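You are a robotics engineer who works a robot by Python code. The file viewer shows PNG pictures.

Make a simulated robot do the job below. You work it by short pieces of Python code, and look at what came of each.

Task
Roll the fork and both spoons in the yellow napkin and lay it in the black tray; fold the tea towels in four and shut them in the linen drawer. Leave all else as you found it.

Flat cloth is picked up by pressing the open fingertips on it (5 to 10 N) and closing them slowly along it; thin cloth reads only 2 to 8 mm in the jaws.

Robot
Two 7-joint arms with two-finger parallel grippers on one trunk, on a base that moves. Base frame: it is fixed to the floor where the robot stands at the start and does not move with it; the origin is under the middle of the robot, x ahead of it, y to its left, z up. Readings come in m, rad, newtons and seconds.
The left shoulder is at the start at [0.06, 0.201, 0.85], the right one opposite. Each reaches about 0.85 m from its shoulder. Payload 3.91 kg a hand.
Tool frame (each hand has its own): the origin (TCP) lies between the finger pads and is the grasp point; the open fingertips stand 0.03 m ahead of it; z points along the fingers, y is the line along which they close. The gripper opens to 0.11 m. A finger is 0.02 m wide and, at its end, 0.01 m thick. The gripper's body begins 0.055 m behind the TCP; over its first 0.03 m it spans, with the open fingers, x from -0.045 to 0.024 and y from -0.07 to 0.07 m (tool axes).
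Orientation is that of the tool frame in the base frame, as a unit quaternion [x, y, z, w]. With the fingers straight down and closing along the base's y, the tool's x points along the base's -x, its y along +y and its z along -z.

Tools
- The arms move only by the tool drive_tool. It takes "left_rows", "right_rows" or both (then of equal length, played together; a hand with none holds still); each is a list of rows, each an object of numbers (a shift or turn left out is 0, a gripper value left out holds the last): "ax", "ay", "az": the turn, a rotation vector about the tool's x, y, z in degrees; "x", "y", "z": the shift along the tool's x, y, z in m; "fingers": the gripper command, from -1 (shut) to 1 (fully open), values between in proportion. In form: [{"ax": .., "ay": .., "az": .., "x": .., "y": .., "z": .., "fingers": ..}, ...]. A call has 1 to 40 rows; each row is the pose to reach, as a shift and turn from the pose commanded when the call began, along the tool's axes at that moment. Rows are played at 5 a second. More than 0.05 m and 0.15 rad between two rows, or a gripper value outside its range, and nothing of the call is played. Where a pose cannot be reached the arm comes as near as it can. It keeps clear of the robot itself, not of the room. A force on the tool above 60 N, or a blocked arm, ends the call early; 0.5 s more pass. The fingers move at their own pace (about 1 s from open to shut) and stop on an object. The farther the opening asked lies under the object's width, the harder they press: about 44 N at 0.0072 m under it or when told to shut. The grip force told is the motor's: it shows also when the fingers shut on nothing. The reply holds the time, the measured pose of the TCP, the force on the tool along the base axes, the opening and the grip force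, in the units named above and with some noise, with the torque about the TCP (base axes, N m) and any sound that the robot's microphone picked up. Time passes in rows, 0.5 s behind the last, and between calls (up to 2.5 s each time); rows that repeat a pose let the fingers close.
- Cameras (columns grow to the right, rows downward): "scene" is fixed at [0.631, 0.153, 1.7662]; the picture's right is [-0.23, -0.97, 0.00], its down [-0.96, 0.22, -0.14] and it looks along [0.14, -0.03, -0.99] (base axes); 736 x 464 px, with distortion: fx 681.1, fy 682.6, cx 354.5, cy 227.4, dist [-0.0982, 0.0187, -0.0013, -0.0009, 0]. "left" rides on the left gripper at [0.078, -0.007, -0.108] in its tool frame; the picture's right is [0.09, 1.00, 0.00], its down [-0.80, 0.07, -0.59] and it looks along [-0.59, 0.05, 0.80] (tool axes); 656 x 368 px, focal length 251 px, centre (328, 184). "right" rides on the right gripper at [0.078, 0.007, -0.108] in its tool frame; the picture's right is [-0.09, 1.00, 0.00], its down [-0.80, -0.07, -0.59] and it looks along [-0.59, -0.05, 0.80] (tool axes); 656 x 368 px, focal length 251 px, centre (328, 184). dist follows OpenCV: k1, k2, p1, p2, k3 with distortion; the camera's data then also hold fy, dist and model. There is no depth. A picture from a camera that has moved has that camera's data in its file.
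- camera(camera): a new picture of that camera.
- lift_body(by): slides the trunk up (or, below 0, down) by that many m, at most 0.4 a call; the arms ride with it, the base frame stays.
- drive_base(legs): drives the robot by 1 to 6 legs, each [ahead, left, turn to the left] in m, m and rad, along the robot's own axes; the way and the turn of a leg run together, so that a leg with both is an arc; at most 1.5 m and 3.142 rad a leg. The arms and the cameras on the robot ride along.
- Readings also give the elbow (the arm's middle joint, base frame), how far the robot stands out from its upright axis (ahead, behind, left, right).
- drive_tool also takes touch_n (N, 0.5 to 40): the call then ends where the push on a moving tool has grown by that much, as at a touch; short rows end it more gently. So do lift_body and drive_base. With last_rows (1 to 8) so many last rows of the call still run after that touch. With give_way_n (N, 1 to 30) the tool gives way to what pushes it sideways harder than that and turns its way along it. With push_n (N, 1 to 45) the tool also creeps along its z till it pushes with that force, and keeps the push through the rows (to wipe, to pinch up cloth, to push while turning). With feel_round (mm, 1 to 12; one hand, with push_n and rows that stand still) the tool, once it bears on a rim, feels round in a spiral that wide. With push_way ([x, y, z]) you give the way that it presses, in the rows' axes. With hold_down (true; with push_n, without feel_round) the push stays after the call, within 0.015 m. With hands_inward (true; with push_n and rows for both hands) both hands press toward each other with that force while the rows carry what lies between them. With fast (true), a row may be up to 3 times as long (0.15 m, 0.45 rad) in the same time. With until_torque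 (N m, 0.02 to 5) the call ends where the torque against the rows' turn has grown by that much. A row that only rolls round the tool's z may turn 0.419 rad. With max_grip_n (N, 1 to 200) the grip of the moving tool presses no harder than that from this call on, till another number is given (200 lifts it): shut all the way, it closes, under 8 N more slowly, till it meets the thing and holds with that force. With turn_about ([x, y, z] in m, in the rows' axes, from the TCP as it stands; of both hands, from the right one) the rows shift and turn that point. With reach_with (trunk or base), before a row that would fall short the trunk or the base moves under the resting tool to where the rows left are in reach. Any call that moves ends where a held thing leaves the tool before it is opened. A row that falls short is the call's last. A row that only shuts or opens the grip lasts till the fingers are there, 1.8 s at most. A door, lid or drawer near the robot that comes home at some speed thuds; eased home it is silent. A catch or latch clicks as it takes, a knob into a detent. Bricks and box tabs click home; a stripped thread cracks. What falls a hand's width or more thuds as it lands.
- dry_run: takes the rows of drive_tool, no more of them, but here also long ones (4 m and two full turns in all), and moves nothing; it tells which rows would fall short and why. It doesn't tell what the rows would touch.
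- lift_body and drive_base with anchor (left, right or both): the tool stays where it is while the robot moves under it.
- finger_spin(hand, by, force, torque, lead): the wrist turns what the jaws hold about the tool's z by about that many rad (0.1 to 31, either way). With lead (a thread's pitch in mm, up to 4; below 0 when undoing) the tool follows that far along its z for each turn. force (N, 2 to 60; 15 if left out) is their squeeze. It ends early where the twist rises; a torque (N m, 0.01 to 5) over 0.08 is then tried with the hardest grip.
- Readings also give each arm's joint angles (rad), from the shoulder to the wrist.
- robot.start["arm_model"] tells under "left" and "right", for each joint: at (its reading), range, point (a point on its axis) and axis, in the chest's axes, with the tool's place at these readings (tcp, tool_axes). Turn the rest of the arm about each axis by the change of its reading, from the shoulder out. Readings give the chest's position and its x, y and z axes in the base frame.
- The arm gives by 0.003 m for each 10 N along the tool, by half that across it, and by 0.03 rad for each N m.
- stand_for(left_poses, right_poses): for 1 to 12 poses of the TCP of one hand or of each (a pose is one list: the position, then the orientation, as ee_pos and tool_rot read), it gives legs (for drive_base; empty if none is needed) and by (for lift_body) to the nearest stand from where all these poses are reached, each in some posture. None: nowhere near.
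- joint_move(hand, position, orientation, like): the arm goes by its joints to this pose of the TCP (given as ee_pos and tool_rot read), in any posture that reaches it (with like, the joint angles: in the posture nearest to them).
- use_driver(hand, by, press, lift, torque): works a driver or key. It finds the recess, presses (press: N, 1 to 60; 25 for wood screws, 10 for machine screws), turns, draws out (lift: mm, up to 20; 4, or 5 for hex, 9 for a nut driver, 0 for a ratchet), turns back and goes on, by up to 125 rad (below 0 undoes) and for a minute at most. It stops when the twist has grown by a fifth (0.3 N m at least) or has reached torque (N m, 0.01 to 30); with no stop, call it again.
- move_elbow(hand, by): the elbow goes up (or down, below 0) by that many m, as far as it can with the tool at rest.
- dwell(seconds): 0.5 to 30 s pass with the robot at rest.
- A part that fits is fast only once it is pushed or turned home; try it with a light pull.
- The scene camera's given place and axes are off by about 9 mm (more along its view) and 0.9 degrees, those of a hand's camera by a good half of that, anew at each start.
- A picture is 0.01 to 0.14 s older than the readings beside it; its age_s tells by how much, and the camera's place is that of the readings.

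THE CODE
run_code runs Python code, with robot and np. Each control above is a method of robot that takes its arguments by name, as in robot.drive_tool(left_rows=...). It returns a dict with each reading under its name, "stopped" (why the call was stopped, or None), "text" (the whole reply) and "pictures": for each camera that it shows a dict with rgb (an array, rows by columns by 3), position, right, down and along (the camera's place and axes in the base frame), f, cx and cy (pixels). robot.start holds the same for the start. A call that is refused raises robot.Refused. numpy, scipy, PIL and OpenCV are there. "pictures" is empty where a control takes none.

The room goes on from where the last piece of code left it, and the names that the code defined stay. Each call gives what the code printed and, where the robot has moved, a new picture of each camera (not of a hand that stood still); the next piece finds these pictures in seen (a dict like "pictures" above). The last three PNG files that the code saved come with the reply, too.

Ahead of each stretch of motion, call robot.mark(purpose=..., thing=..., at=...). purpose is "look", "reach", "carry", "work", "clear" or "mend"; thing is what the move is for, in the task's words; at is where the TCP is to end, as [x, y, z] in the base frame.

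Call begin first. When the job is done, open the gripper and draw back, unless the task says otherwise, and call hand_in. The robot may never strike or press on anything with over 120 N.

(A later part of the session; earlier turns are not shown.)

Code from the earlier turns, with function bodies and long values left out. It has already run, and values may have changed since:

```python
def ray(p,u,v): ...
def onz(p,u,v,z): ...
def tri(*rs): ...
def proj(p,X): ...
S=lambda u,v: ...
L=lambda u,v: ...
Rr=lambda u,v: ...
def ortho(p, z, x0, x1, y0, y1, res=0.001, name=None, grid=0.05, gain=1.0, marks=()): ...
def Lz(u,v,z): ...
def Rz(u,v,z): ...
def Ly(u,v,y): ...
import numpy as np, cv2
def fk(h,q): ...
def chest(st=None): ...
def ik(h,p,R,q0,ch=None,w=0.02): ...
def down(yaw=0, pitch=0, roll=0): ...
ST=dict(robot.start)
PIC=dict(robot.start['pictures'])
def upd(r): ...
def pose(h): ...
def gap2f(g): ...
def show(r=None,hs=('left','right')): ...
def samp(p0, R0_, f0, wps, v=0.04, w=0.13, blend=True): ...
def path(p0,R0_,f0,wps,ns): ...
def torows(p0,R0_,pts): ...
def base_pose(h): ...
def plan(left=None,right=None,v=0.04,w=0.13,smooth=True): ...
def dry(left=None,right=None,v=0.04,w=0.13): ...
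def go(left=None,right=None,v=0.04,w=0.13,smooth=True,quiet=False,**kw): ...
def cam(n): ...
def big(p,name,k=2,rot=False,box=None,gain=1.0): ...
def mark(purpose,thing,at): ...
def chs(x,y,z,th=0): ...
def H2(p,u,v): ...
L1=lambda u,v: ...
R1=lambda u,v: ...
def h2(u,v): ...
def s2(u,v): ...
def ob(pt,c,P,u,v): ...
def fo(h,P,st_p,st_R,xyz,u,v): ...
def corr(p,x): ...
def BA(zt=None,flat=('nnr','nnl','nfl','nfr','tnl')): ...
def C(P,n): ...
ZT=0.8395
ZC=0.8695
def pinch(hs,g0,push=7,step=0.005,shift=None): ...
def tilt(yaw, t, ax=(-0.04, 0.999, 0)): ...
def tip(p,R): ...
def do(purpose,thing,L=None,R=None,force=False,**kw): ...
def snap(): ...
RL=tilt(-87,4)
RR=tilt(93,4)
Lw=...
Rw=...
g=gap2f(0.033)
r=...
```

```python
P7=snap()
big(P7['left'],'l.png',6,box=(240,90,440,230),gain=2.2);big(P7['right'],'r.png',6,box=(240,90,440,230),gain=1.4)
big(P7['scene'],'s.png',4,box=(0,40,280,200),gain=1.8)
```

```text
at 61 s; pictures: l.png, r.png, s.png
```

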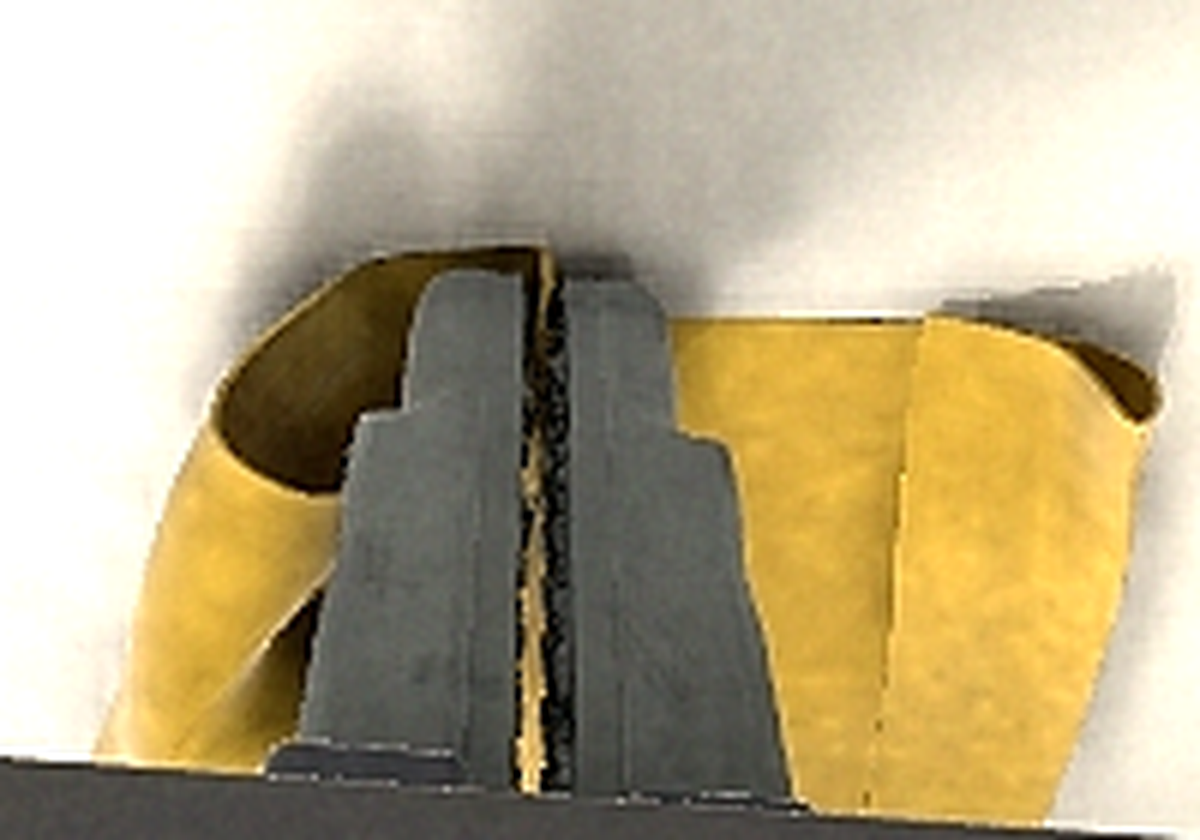

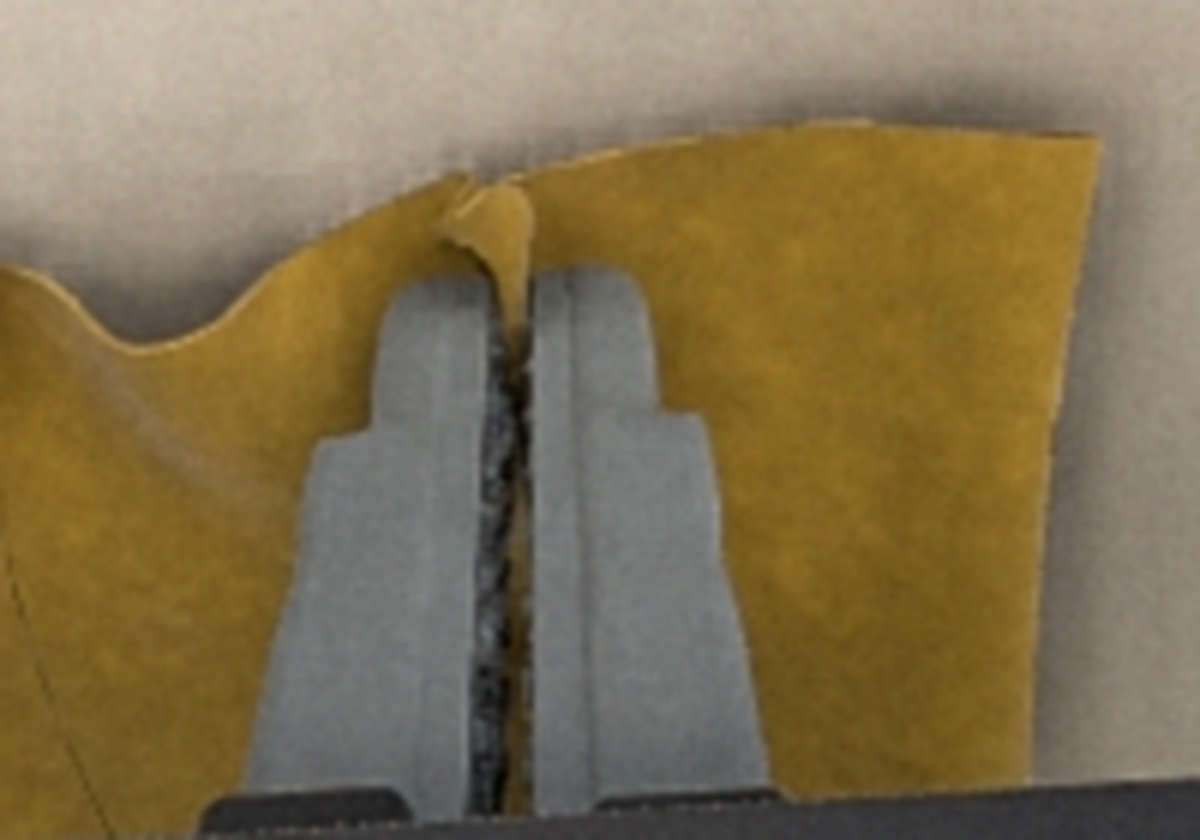

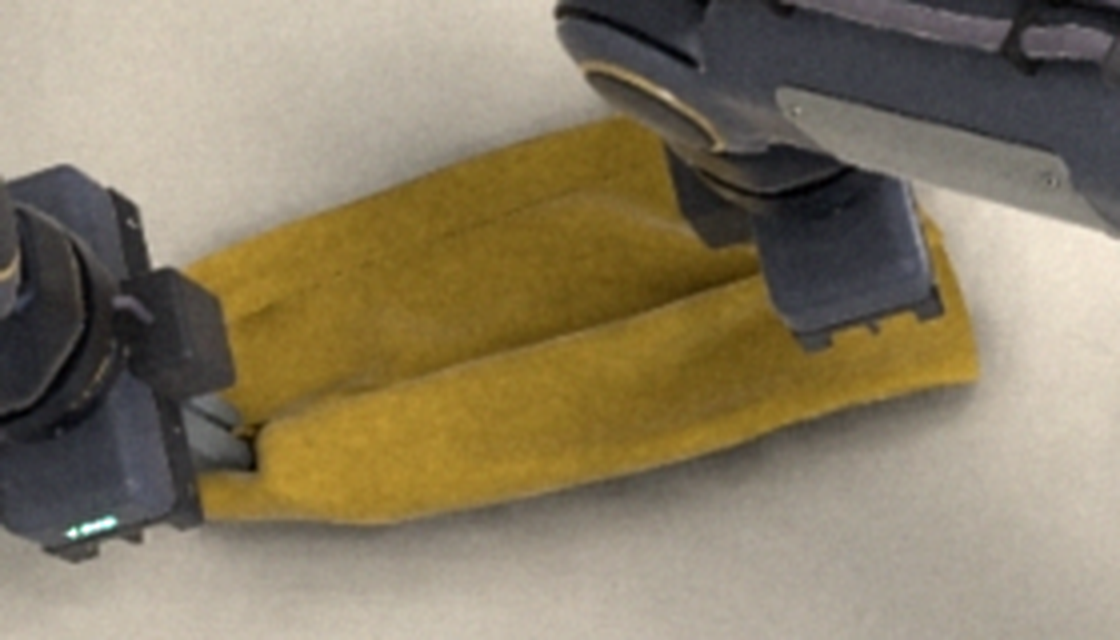

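```python
if do('work','yellow napkin',[([0.945,0.517,0.905],down(-87),-1,3),([0.93,0.516,0.945],down(-87),-1,3)],[([0.956,0.269,0.905],down(93),-1,3),([0.941,0.268,0.945],down(93),-1,3)]):
    P7=snap()
    big(P7['left'],'l.png',4,box=(200,20,460,230),gain=2.0);big(P7['right'],'r.png',4,box=(200,20,460,230),gain=1.4)
    big(P7['scene'],'s.png',4,box=(0,40,280,200),gain=1.8)
```

```text
stopped: None | t 62.4
   left joints allow a turn about the tool's z of: [1.571, -5.585] / right joints allow a turn about the tool's z of: [4.363, -2.618]
left p [0.9296, 0.5153, 0.9415] z [-0.  0. -1.] y [ 1.    0.05 -0.  ] F [-0.2, -0.9, -0.8] gap 0.0025 g 28.8 elb [0.6579, 0.5, 1.303]
right p [0.9402, 0.2679, 0.9415] z [-0. -0. -1.] y [-1.   -0.06  0.  ] F [-0.1, 1.3, -0.2] gap 0.0025 g 28.9 elb [0.765, 0.041, 1.276]
at 63 s; pictures: scene, right, left, l.png, r.png, s.png
```

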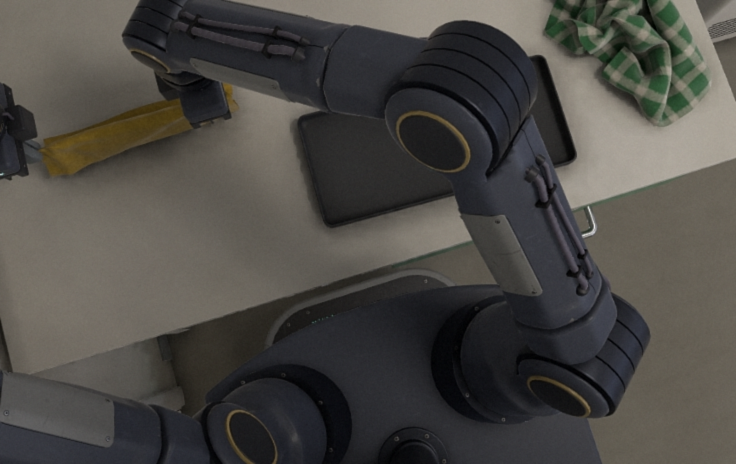

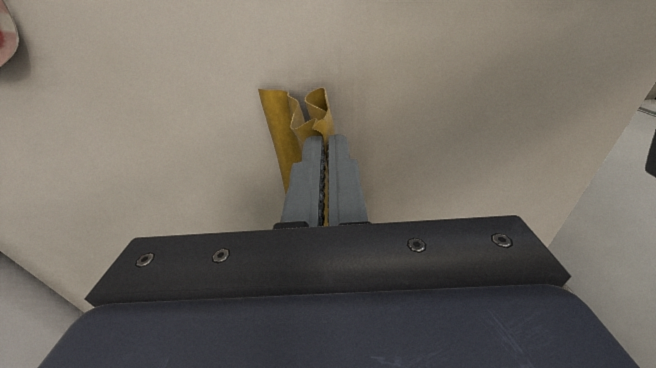

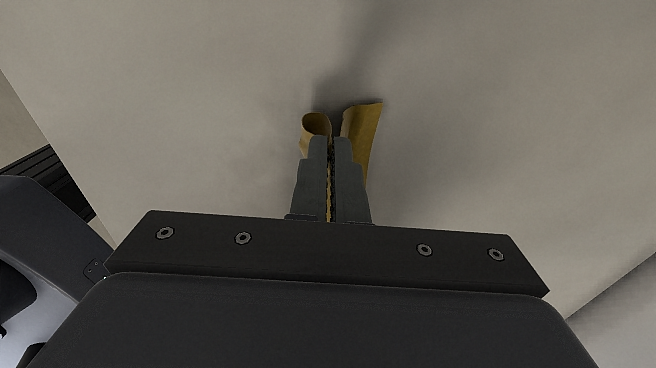

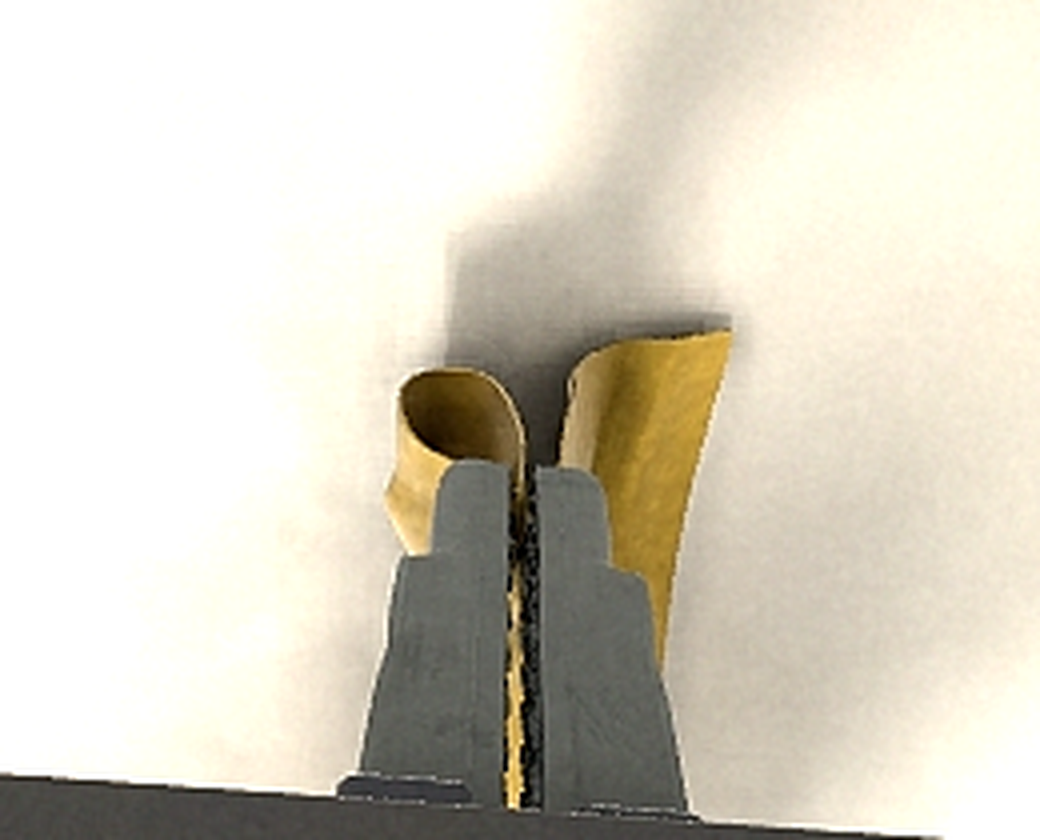

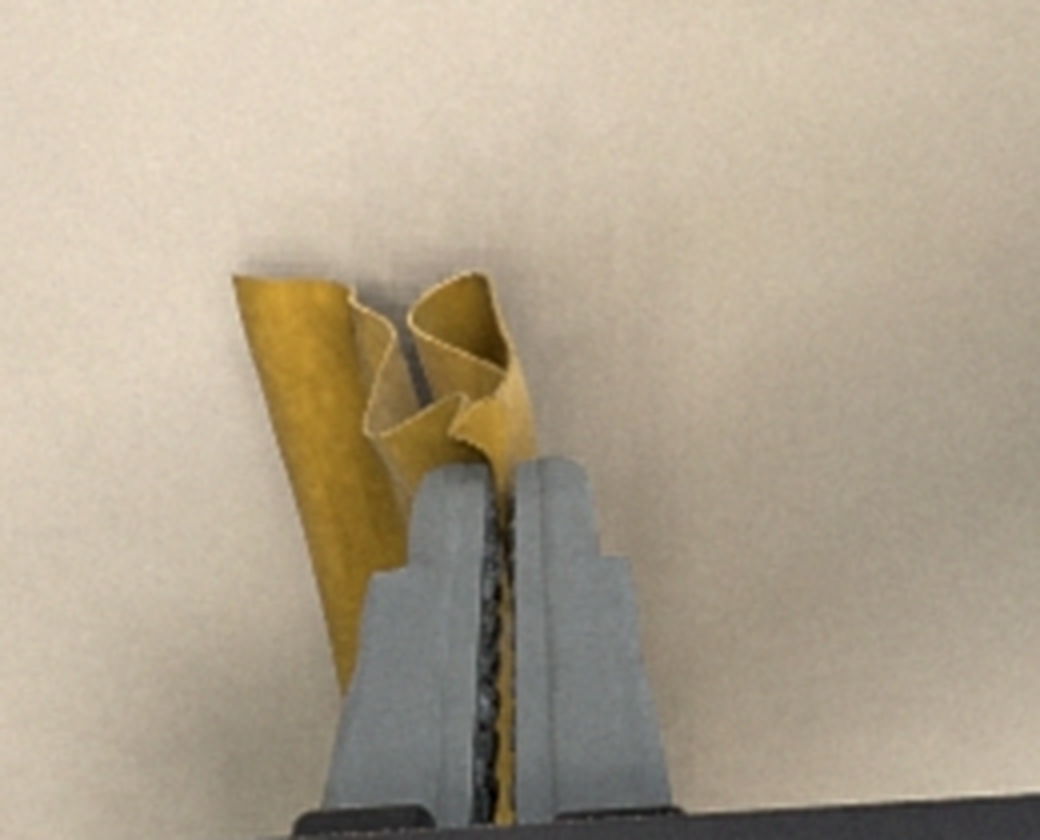

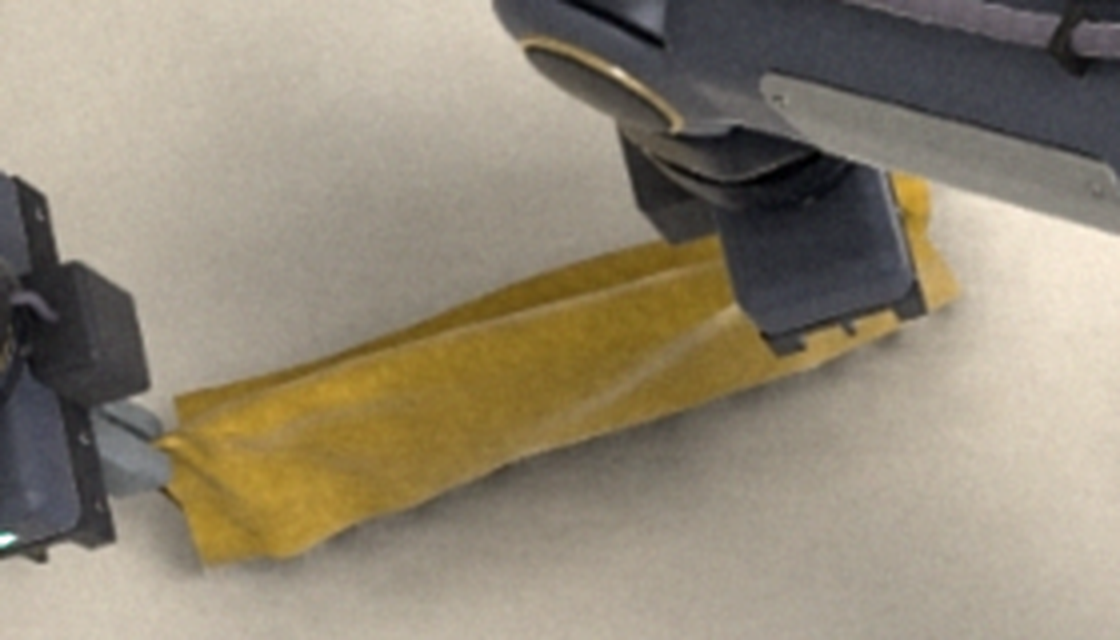

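```python
pts=[(0.90,0.115),(0.86,0.13),(0.84,0.115),(0.862,0.087),(0.89,0.058),(0.92,0.03),(0.94,0.010)]
Lw=[([x,0.516+(x-0.93)*0.04,ZC+h],down(-87),-1) for x,h in pts]
Rw=[([x+0.011,0.2685+(x-0.93)*0.04,ZC+h],down(93),-1) for x,h in pts]
if do('work','yellow napkin',Lw,Rw,v=0.018):
    P7=snap()
    big(P7['left'],'l.png',4,box=(180,20,460,230),gain=2.0);big(P7['right'],'r.png',4,box=(200,20,480,230),gain=1.4)
    ortho(C(P7,'scene'),ZT+.005,0.78,1.05,0.2,0.6,res=0.0005,name='o.png',gain=1.7,grid=0.02);
```

```text
stopped: None | t 67.7
   left joints allow a turn about the tool's z of: [1.745, -5.585] / right joints allow a turn about the tool's z of: [4.363, -2.618]
left p [0.9401, 0.5161, 0.8765] z [-0.  0. -1.] y [ 1.    0.05 -0.  ] F [-0.1, -0.5, 0.1] gap 0.0025 g 28.3 elb [0.691, 0.508, 1.273]
right p [0.9509, 0.2688, 0.876] z [-0. -0. -1.] y [-1.   -0.06  0.  ] F [-0.1, 0.3, 0.7] gap 0.0025 g 28.6 elb [0.787, 0.055, 1.243]
at 68 s; pictures: scene, right, left, l.png, r.png, o.png
```

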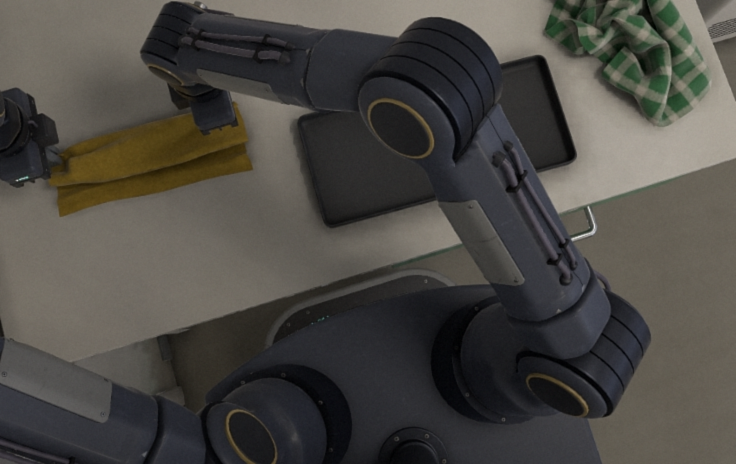

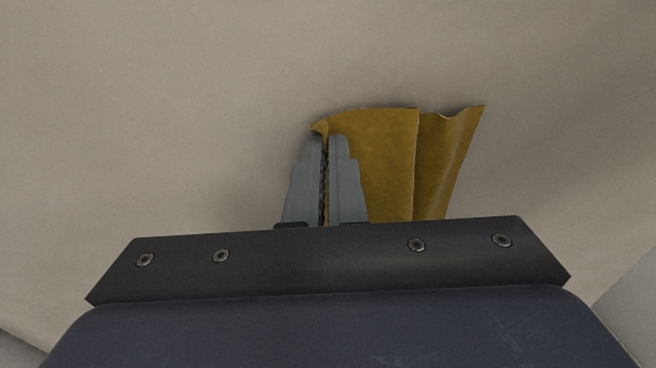

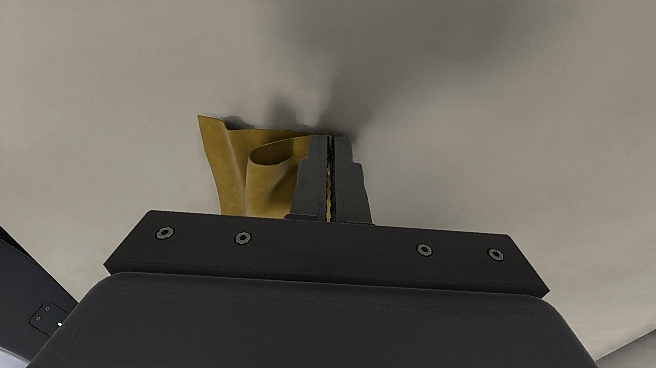

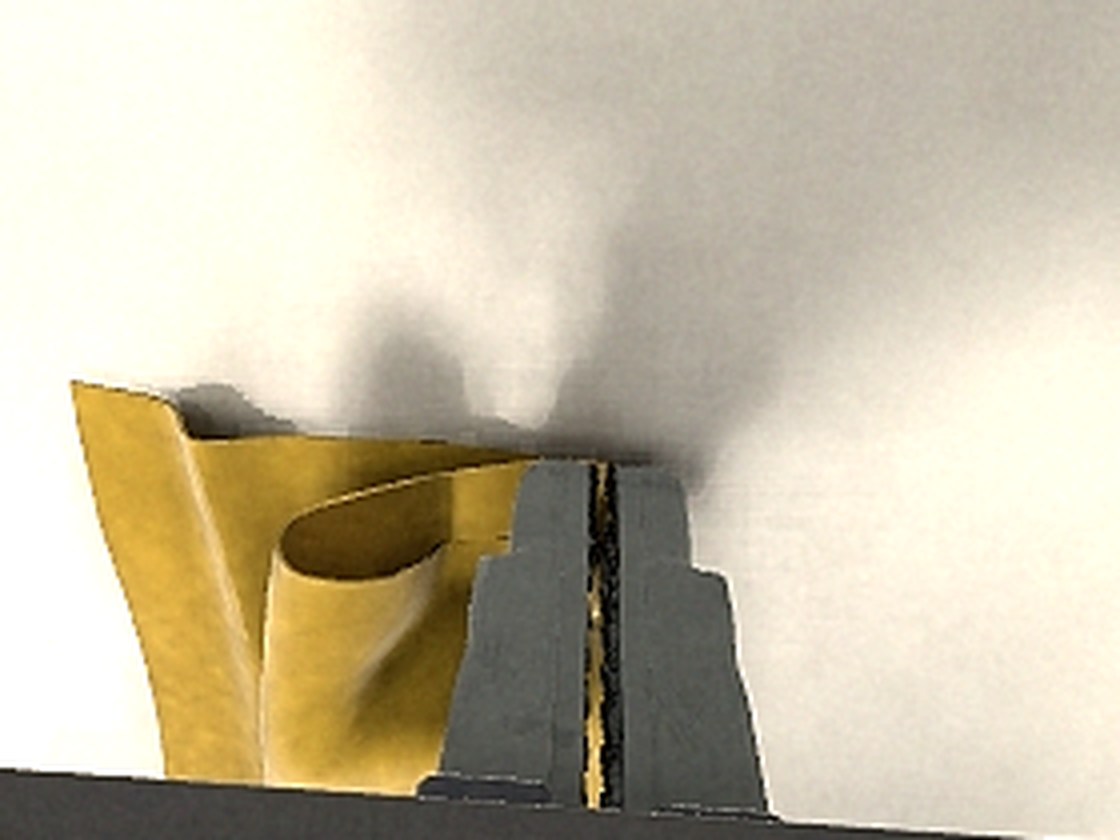

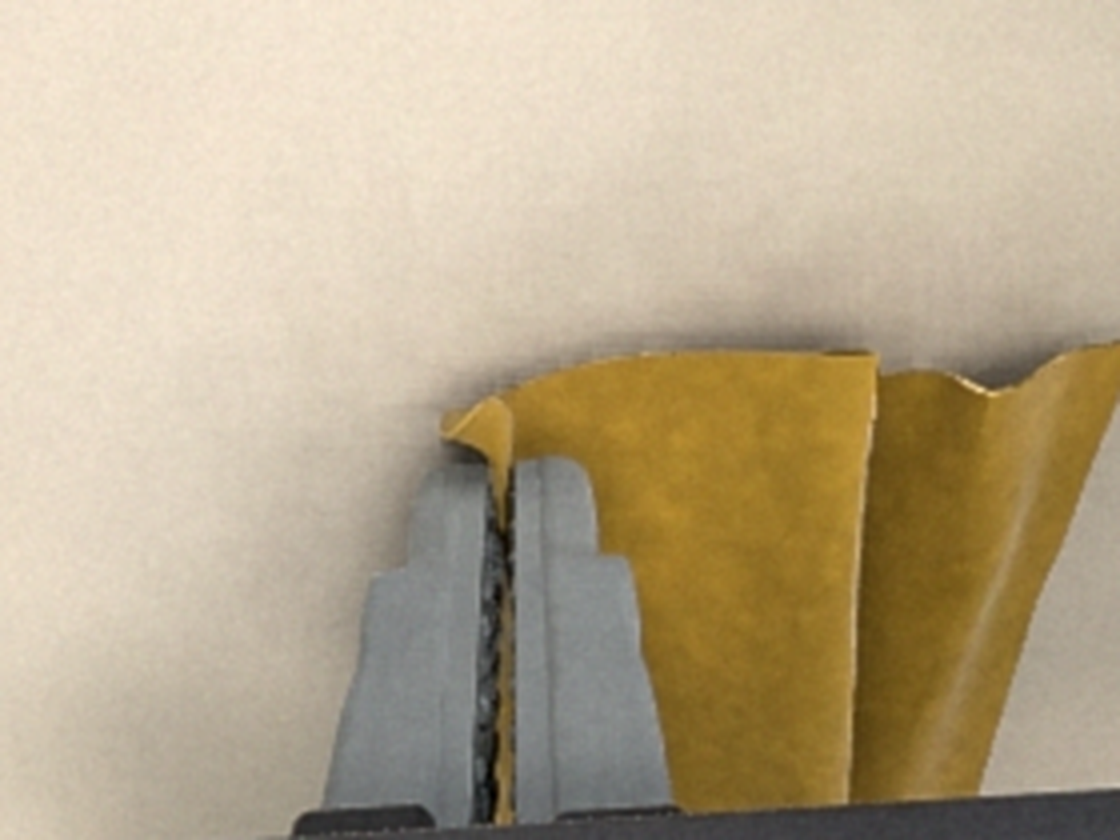

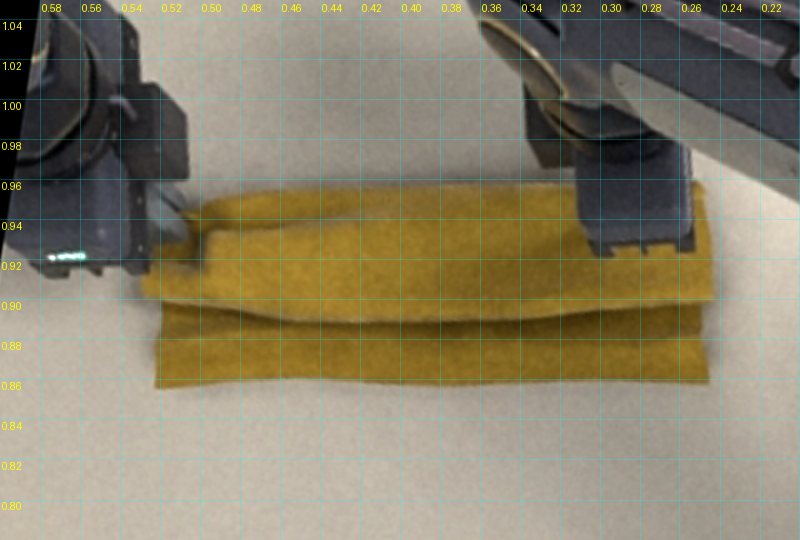

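```python
pts=[(-0.004,0.026,0),(-0.02,0.044,-4),(-0.048,0.052,-10),(-0.076,0.043,-16),(-0.096,0.025,-20),(-0.104,0.010,-22)]
Lw=[(tip([0.940+dx,0.516+dx*0.04,ZT+0.003+h*0.95],tilt(-87,t)),tilt(-87,t),-1) for dx,h,t in pts]
Rw=[(tip([0.951+dx*1.04,0.2688+dx*0.04,ZT+0.003+h],tilt(93,t)),tilt(93,t),-1) for dx,h,t in pts]
if do('work','yellow napkin',Lw,Rw,v=0.016):
    P7=snap()
    big(P7['left'],'l.png',4,box=(200,20,480,230),gain=2.0);big(P7['right'],'r.png',4,box=(180,20,460,230),gain=1.4)
    ortho(C(P7,'scene'),ZT+.005,0.76,1.03,0.2,0.6,res=0.0005,name='o.png',gain=1.7,grid=0.02);
```

```text
stopped: None | t 70.9
   left joints allow a turn about the tool's z of: [1.92, -6.283] / right joints allow a turn about the tool's z of: [4.014, -3.316]
left p [0.8239, 0.5106, 0.8774] z [ 0.37  0.02 -0.93] y [0.93 0.05 0.37] F [-0.1, -2.2, 1.0] gap 0.0025 g 28.3 elb [0.584, 0.498, 1.335]
right p [0.831, 0.2635, 0.8777] z [ 0.38  0.02 -0.92] y [-0.92 -0.05 -0.38] F [-0.8, 1.5, 1.1] gap 0.0025 g 29.1 elb [0.652, 0.101, 1.319]
at 71 s; pictures: scene, right, left, l.png, r.png, o.png
```

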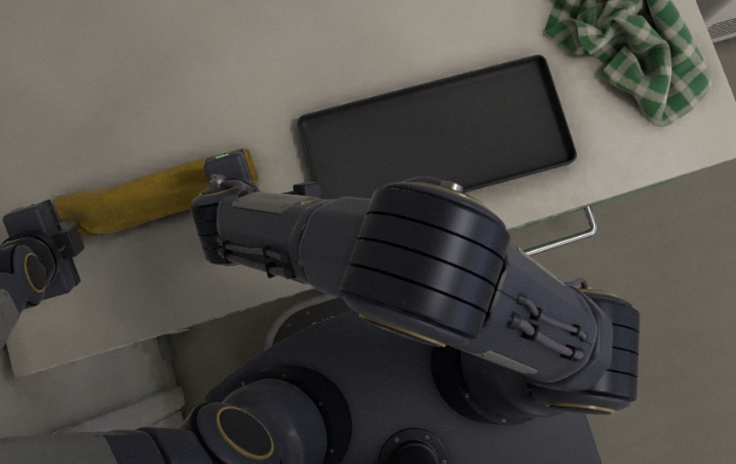

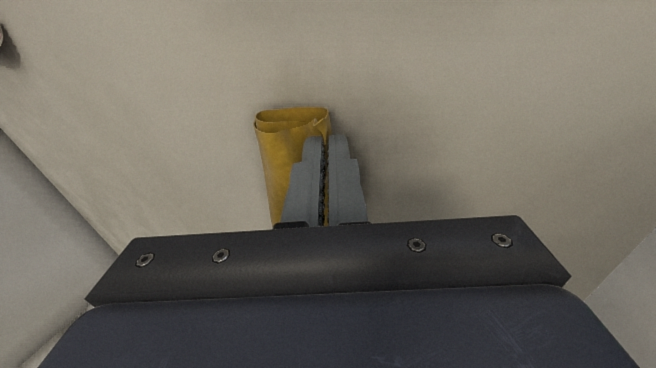

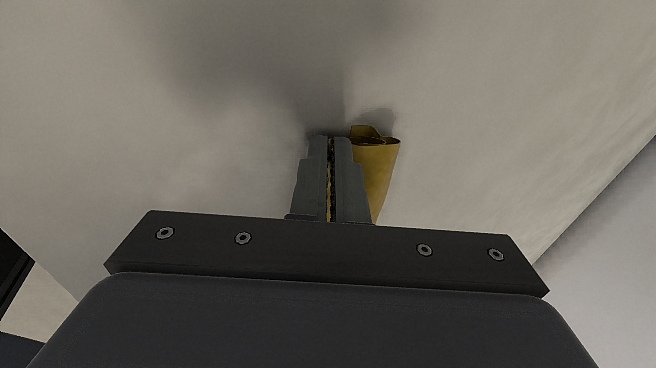

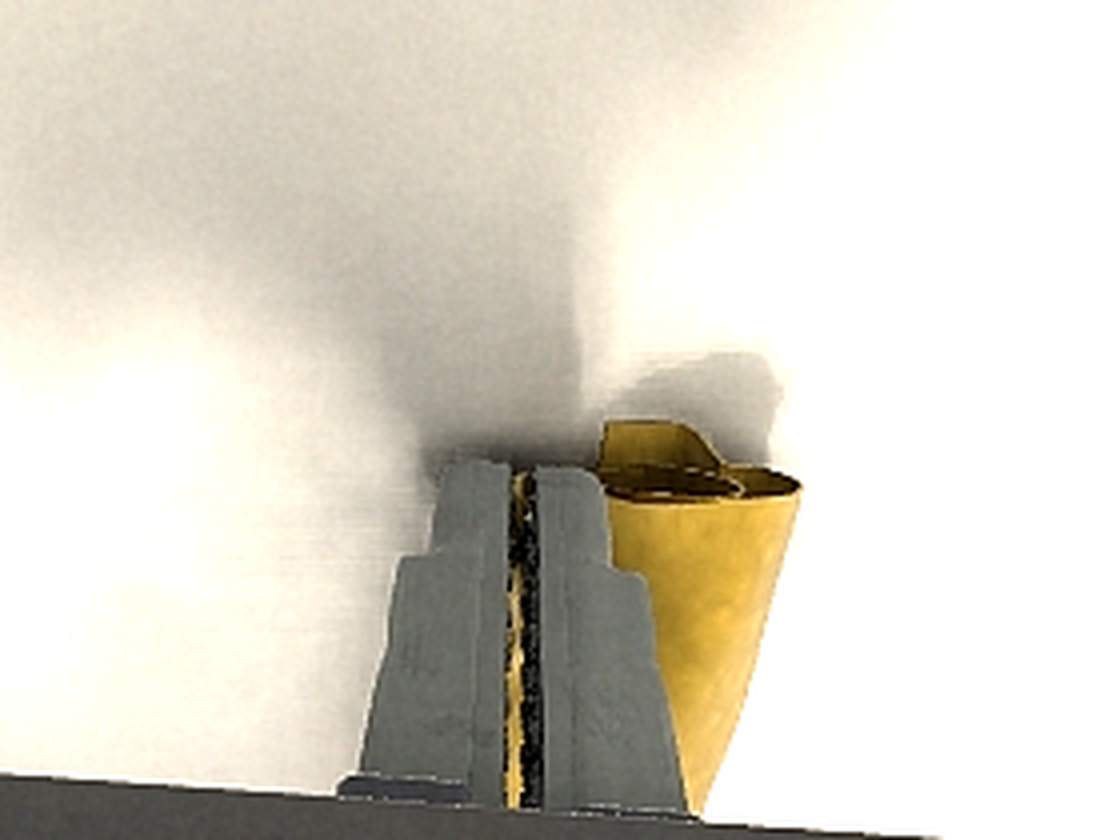

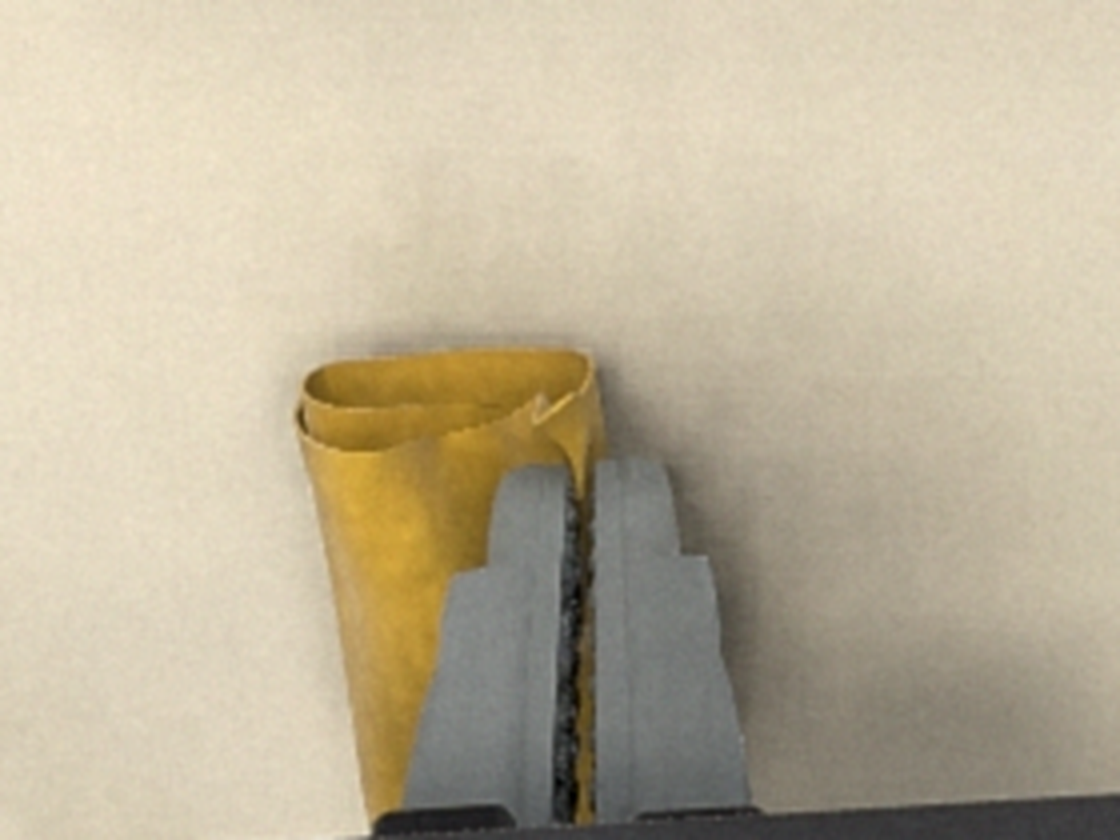

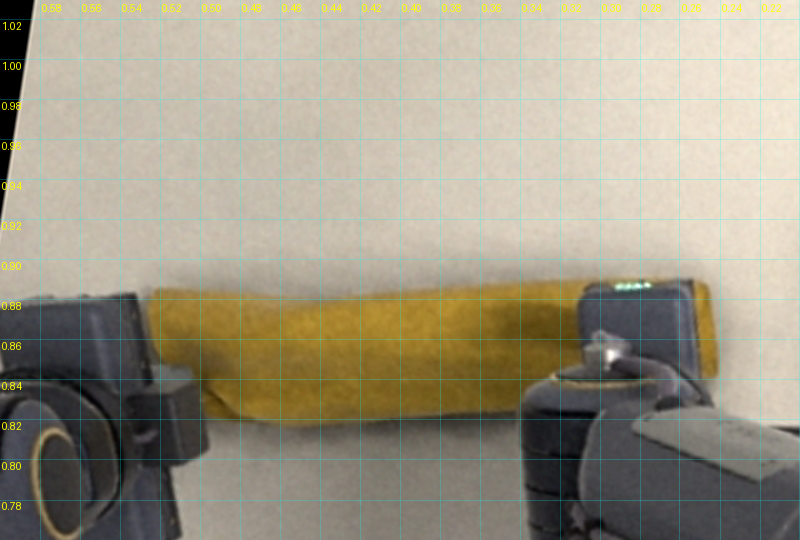

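```python
pl,RL=pose('left');pr,RR=pose('right')
g=gap2f(0.02)
Lw=[(None,None,g,2),(pl+[-0.012,0.004,0.04],tilt(-87,-14),g,2),([0.86,0.51,0.98],down(-75),gap2f(0.03)),([0.98,0.46,1.05],down(-45,10),gap2f(0.035)),([1.06,0.44,1.06],down(-35,15),gap2f(0.035))]
Rw=[(None,None,g,2),(pr+[-0.012,-0.004,0.04],tilt(93,-14),g,2),([0.835,0.27,0.95],down(93),gap2f(0.05)),([0.85,0.30,0.95],down(93),gap2f(0.07)),([0.853,0.33,0.945],down(93),gap2f(0.09))]
if do('clear','yellow napkin',Lw,Rw,hand='right'):
    P8=snap()
    big(P8['left'],'l.png',2,True,gain=1.4);big(P8['right'],'r.png',2,gain=1.3)
    ortho(C(P8,'scene'),ZT+.005,0.74,1.03,0.2,0.6,res=0.0005,name='o.png',gain=1.7,grid=0.02);
```

```text
stopped: None | t 79.6
   left joints allow a turn about the tool's z of: [2.618, -4.014] / right joints allow a turn about the tool's z of: [4.189, -2.793]
left p [1.0611, 0.4389, 1.0554] z [ 0.2  -0.14 -0.97] y [ 0.57  0.82 -0.  ] F [0.0, -0.2, -0.2] gap 0.0335 g 0.1 elb [0.706, 0.463, 1.291]
right p [0.8521, 0.3297, 0.9415] z [ 0.   -0.01 -1.  ] y [-1.   -0.06  0.  ] F [0.0, 0.0, 0.2] gap 0.0897 g 0.1 elb [0.73, 0.077, 1.287]
at 80 s; pictures: scene, right, left, l.png, r.png, o.png
```

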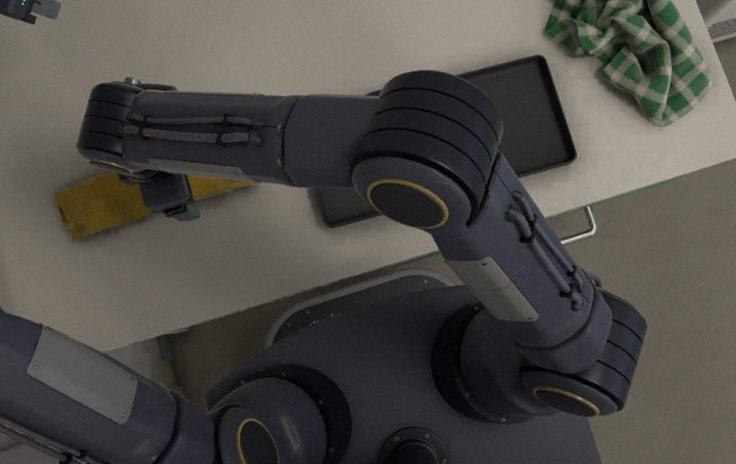

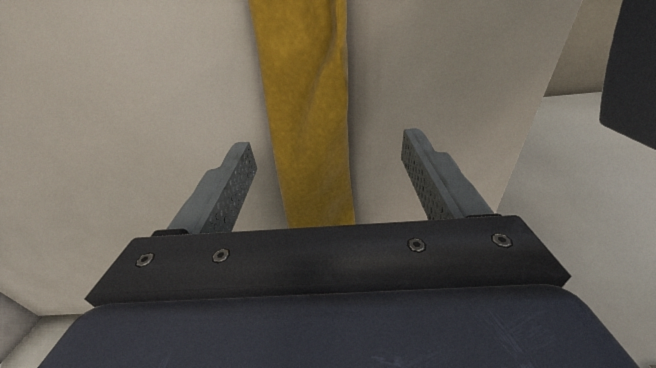

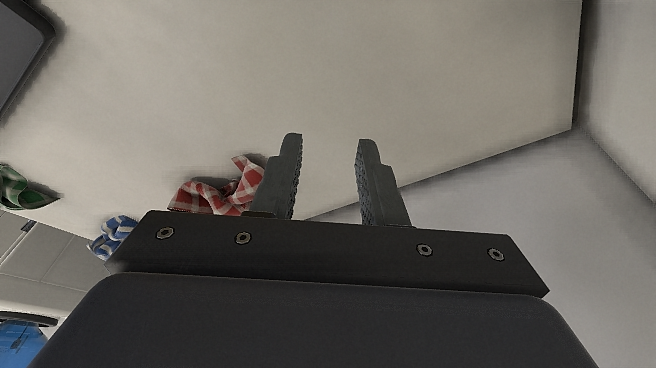

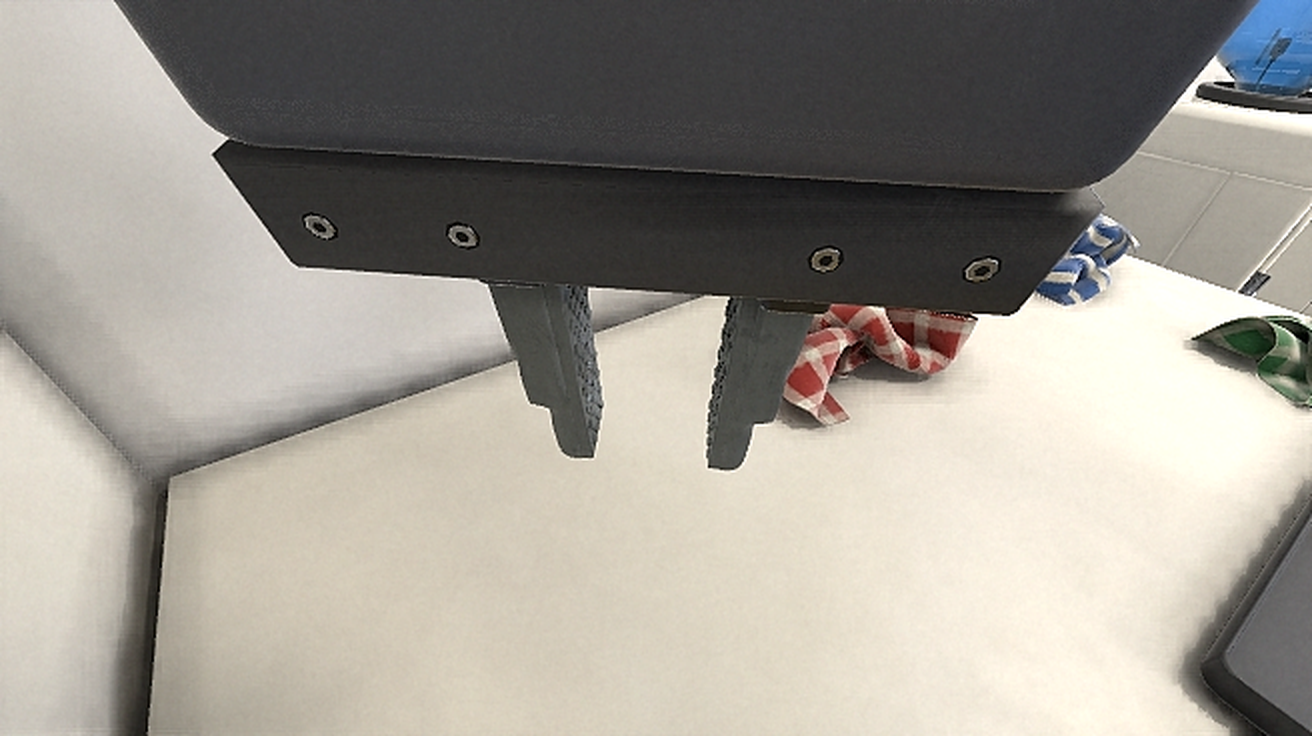

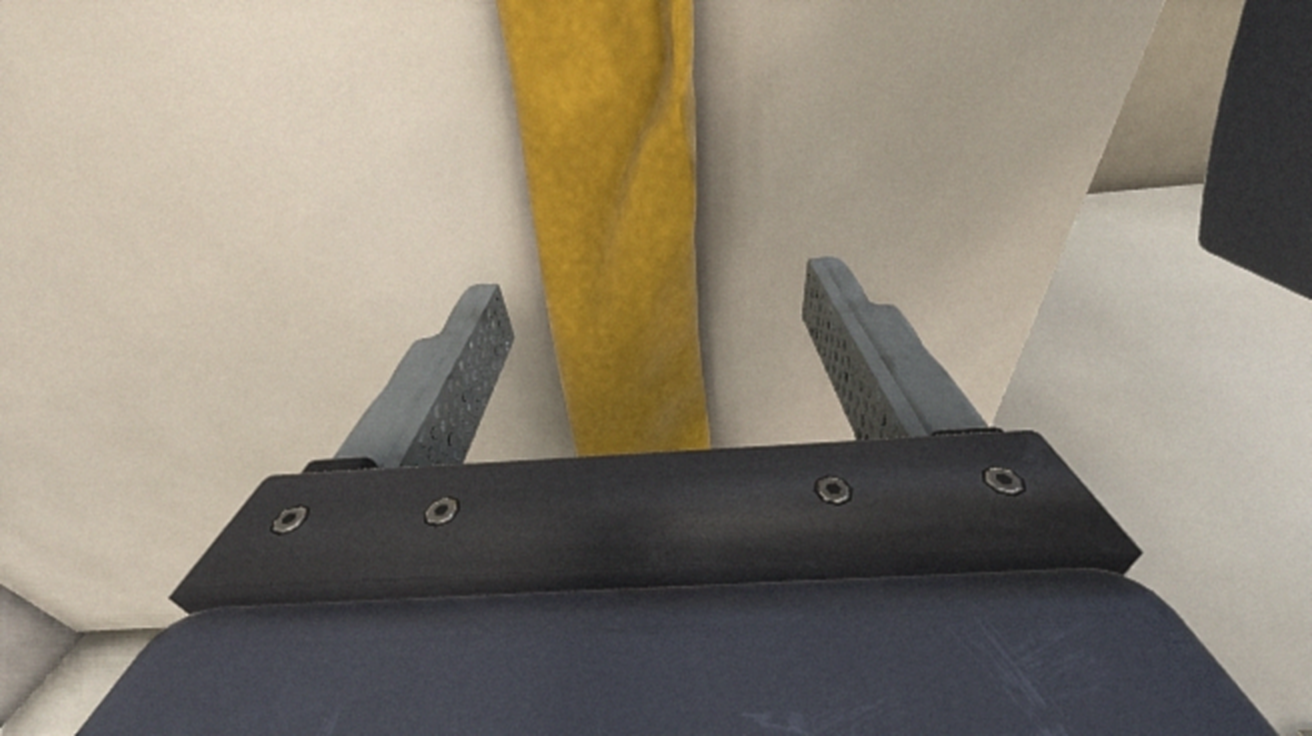

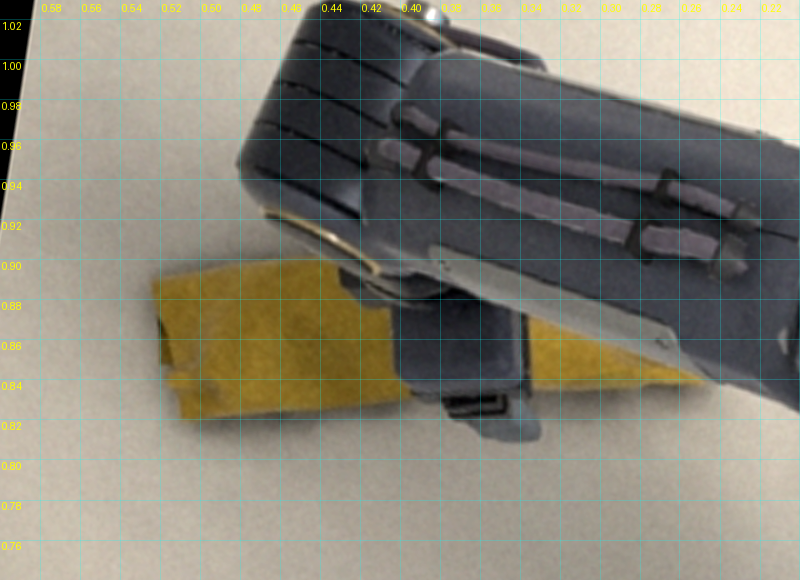

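```python
ortho(C(P8,'right'),ZT+.005,0.76,0.96,0.2,0.52,res=0.0005,name='or.png',gain=1.3,grid=0.02);
g=gap2f(0.095)
if do('reach','rolled napkin',None,[([0.864,0.395,0.915],down(94),g),([0.864,0.403,0.885],None,g,2),([0.864,0.403,0.8735],None,g,2)]):
    print(pose('right')[0])
```

```text
stopped: None | t 81.2
   right joints allow a turn about the tool's z of: [4.014, -2.793]
right p [0.8639, 0.4023, 0.8699] z [-0.  0. -1.] y [-1.   -0.07 -0.  ] F [0.9, 0.3, 2.0] gap 0.0945 g 0.0 elb [0.744, 0.145, 1.211]
[0.8639 0.4023 0.8699]
at 81 s; pictures: scene, right, or.png
```

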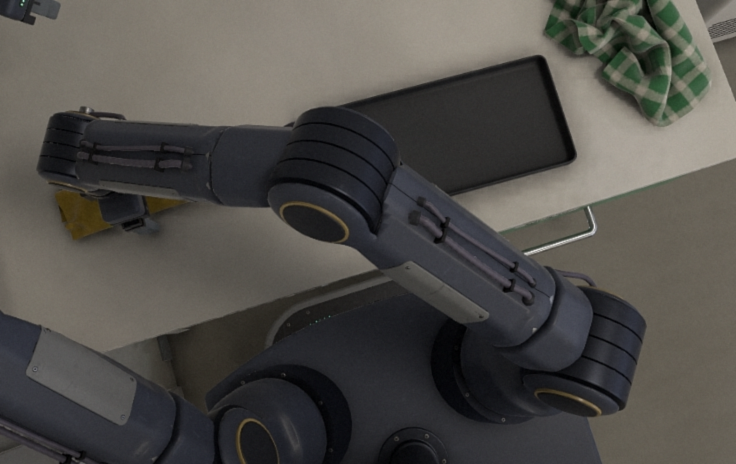

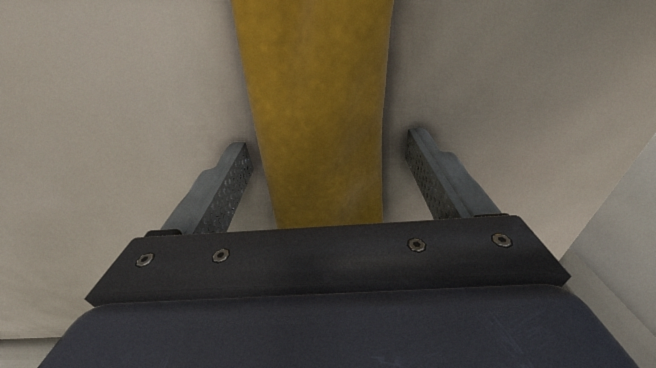

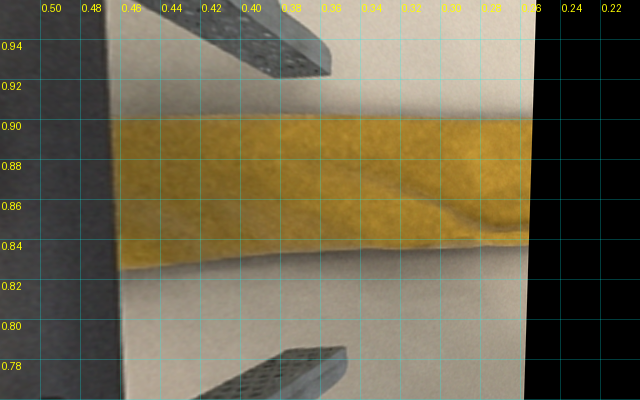

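```python
def base_pose(h):
    p,R=pose(h);F=np.array(ST[h+'_ft_force'],float)
    if F[2]>2.5: p=p-np.array([0,0,0.0004*F[2]])
    return p,R
mark('reach','rolled napkin',[0.864,0.402,0.87])
r=go(None,[(None,None,gap2f(0.07),1),(None,None,gap2f(0.02),6),(None,None,-1,3)],max_grip_n=18)
if do('carry','rolled napkin',None,[([0.862,0.395,0.925],None,-1,4)]):
    P8=snap()
    big(P8['scene'],'s.png',4,box=(0,100,320,280),gain=1.8)
    ortho(C(P8,'scene'),ZT+.015,0.70,1.0,-0.3,0.25,res=0.0005,name='o.png',gain=1.7,grid=0.02);
```

```text
stopped: None | t 92.6
   right joints allow a turn about the tool's z of: [4.014, -2.793]
right p [0.8642, 0.4026, 0.8699] z [ 0.   -0.01 -1.  ] y [-1.   -0.07  0.  ] F [0.8, -0.8, 2.9] gap 0.0107 g 18.6 elb [0.744, 0.146, 1.21]
stopped: None | t 93.9
   right joints allow a turn about the tool's z of: [4.014, -2.793]
right p [0.8614, 0.3948, 0.9258] z [ 0.  0. -1.] y [-1.   -0.07 -0.  ] F [0.0, 0.2, -1.2] gap 0.009 g 25.5 elb [0.736, 0.127, 1.242]
at 94 s; pictures: scene, right, s.png, o.png
```

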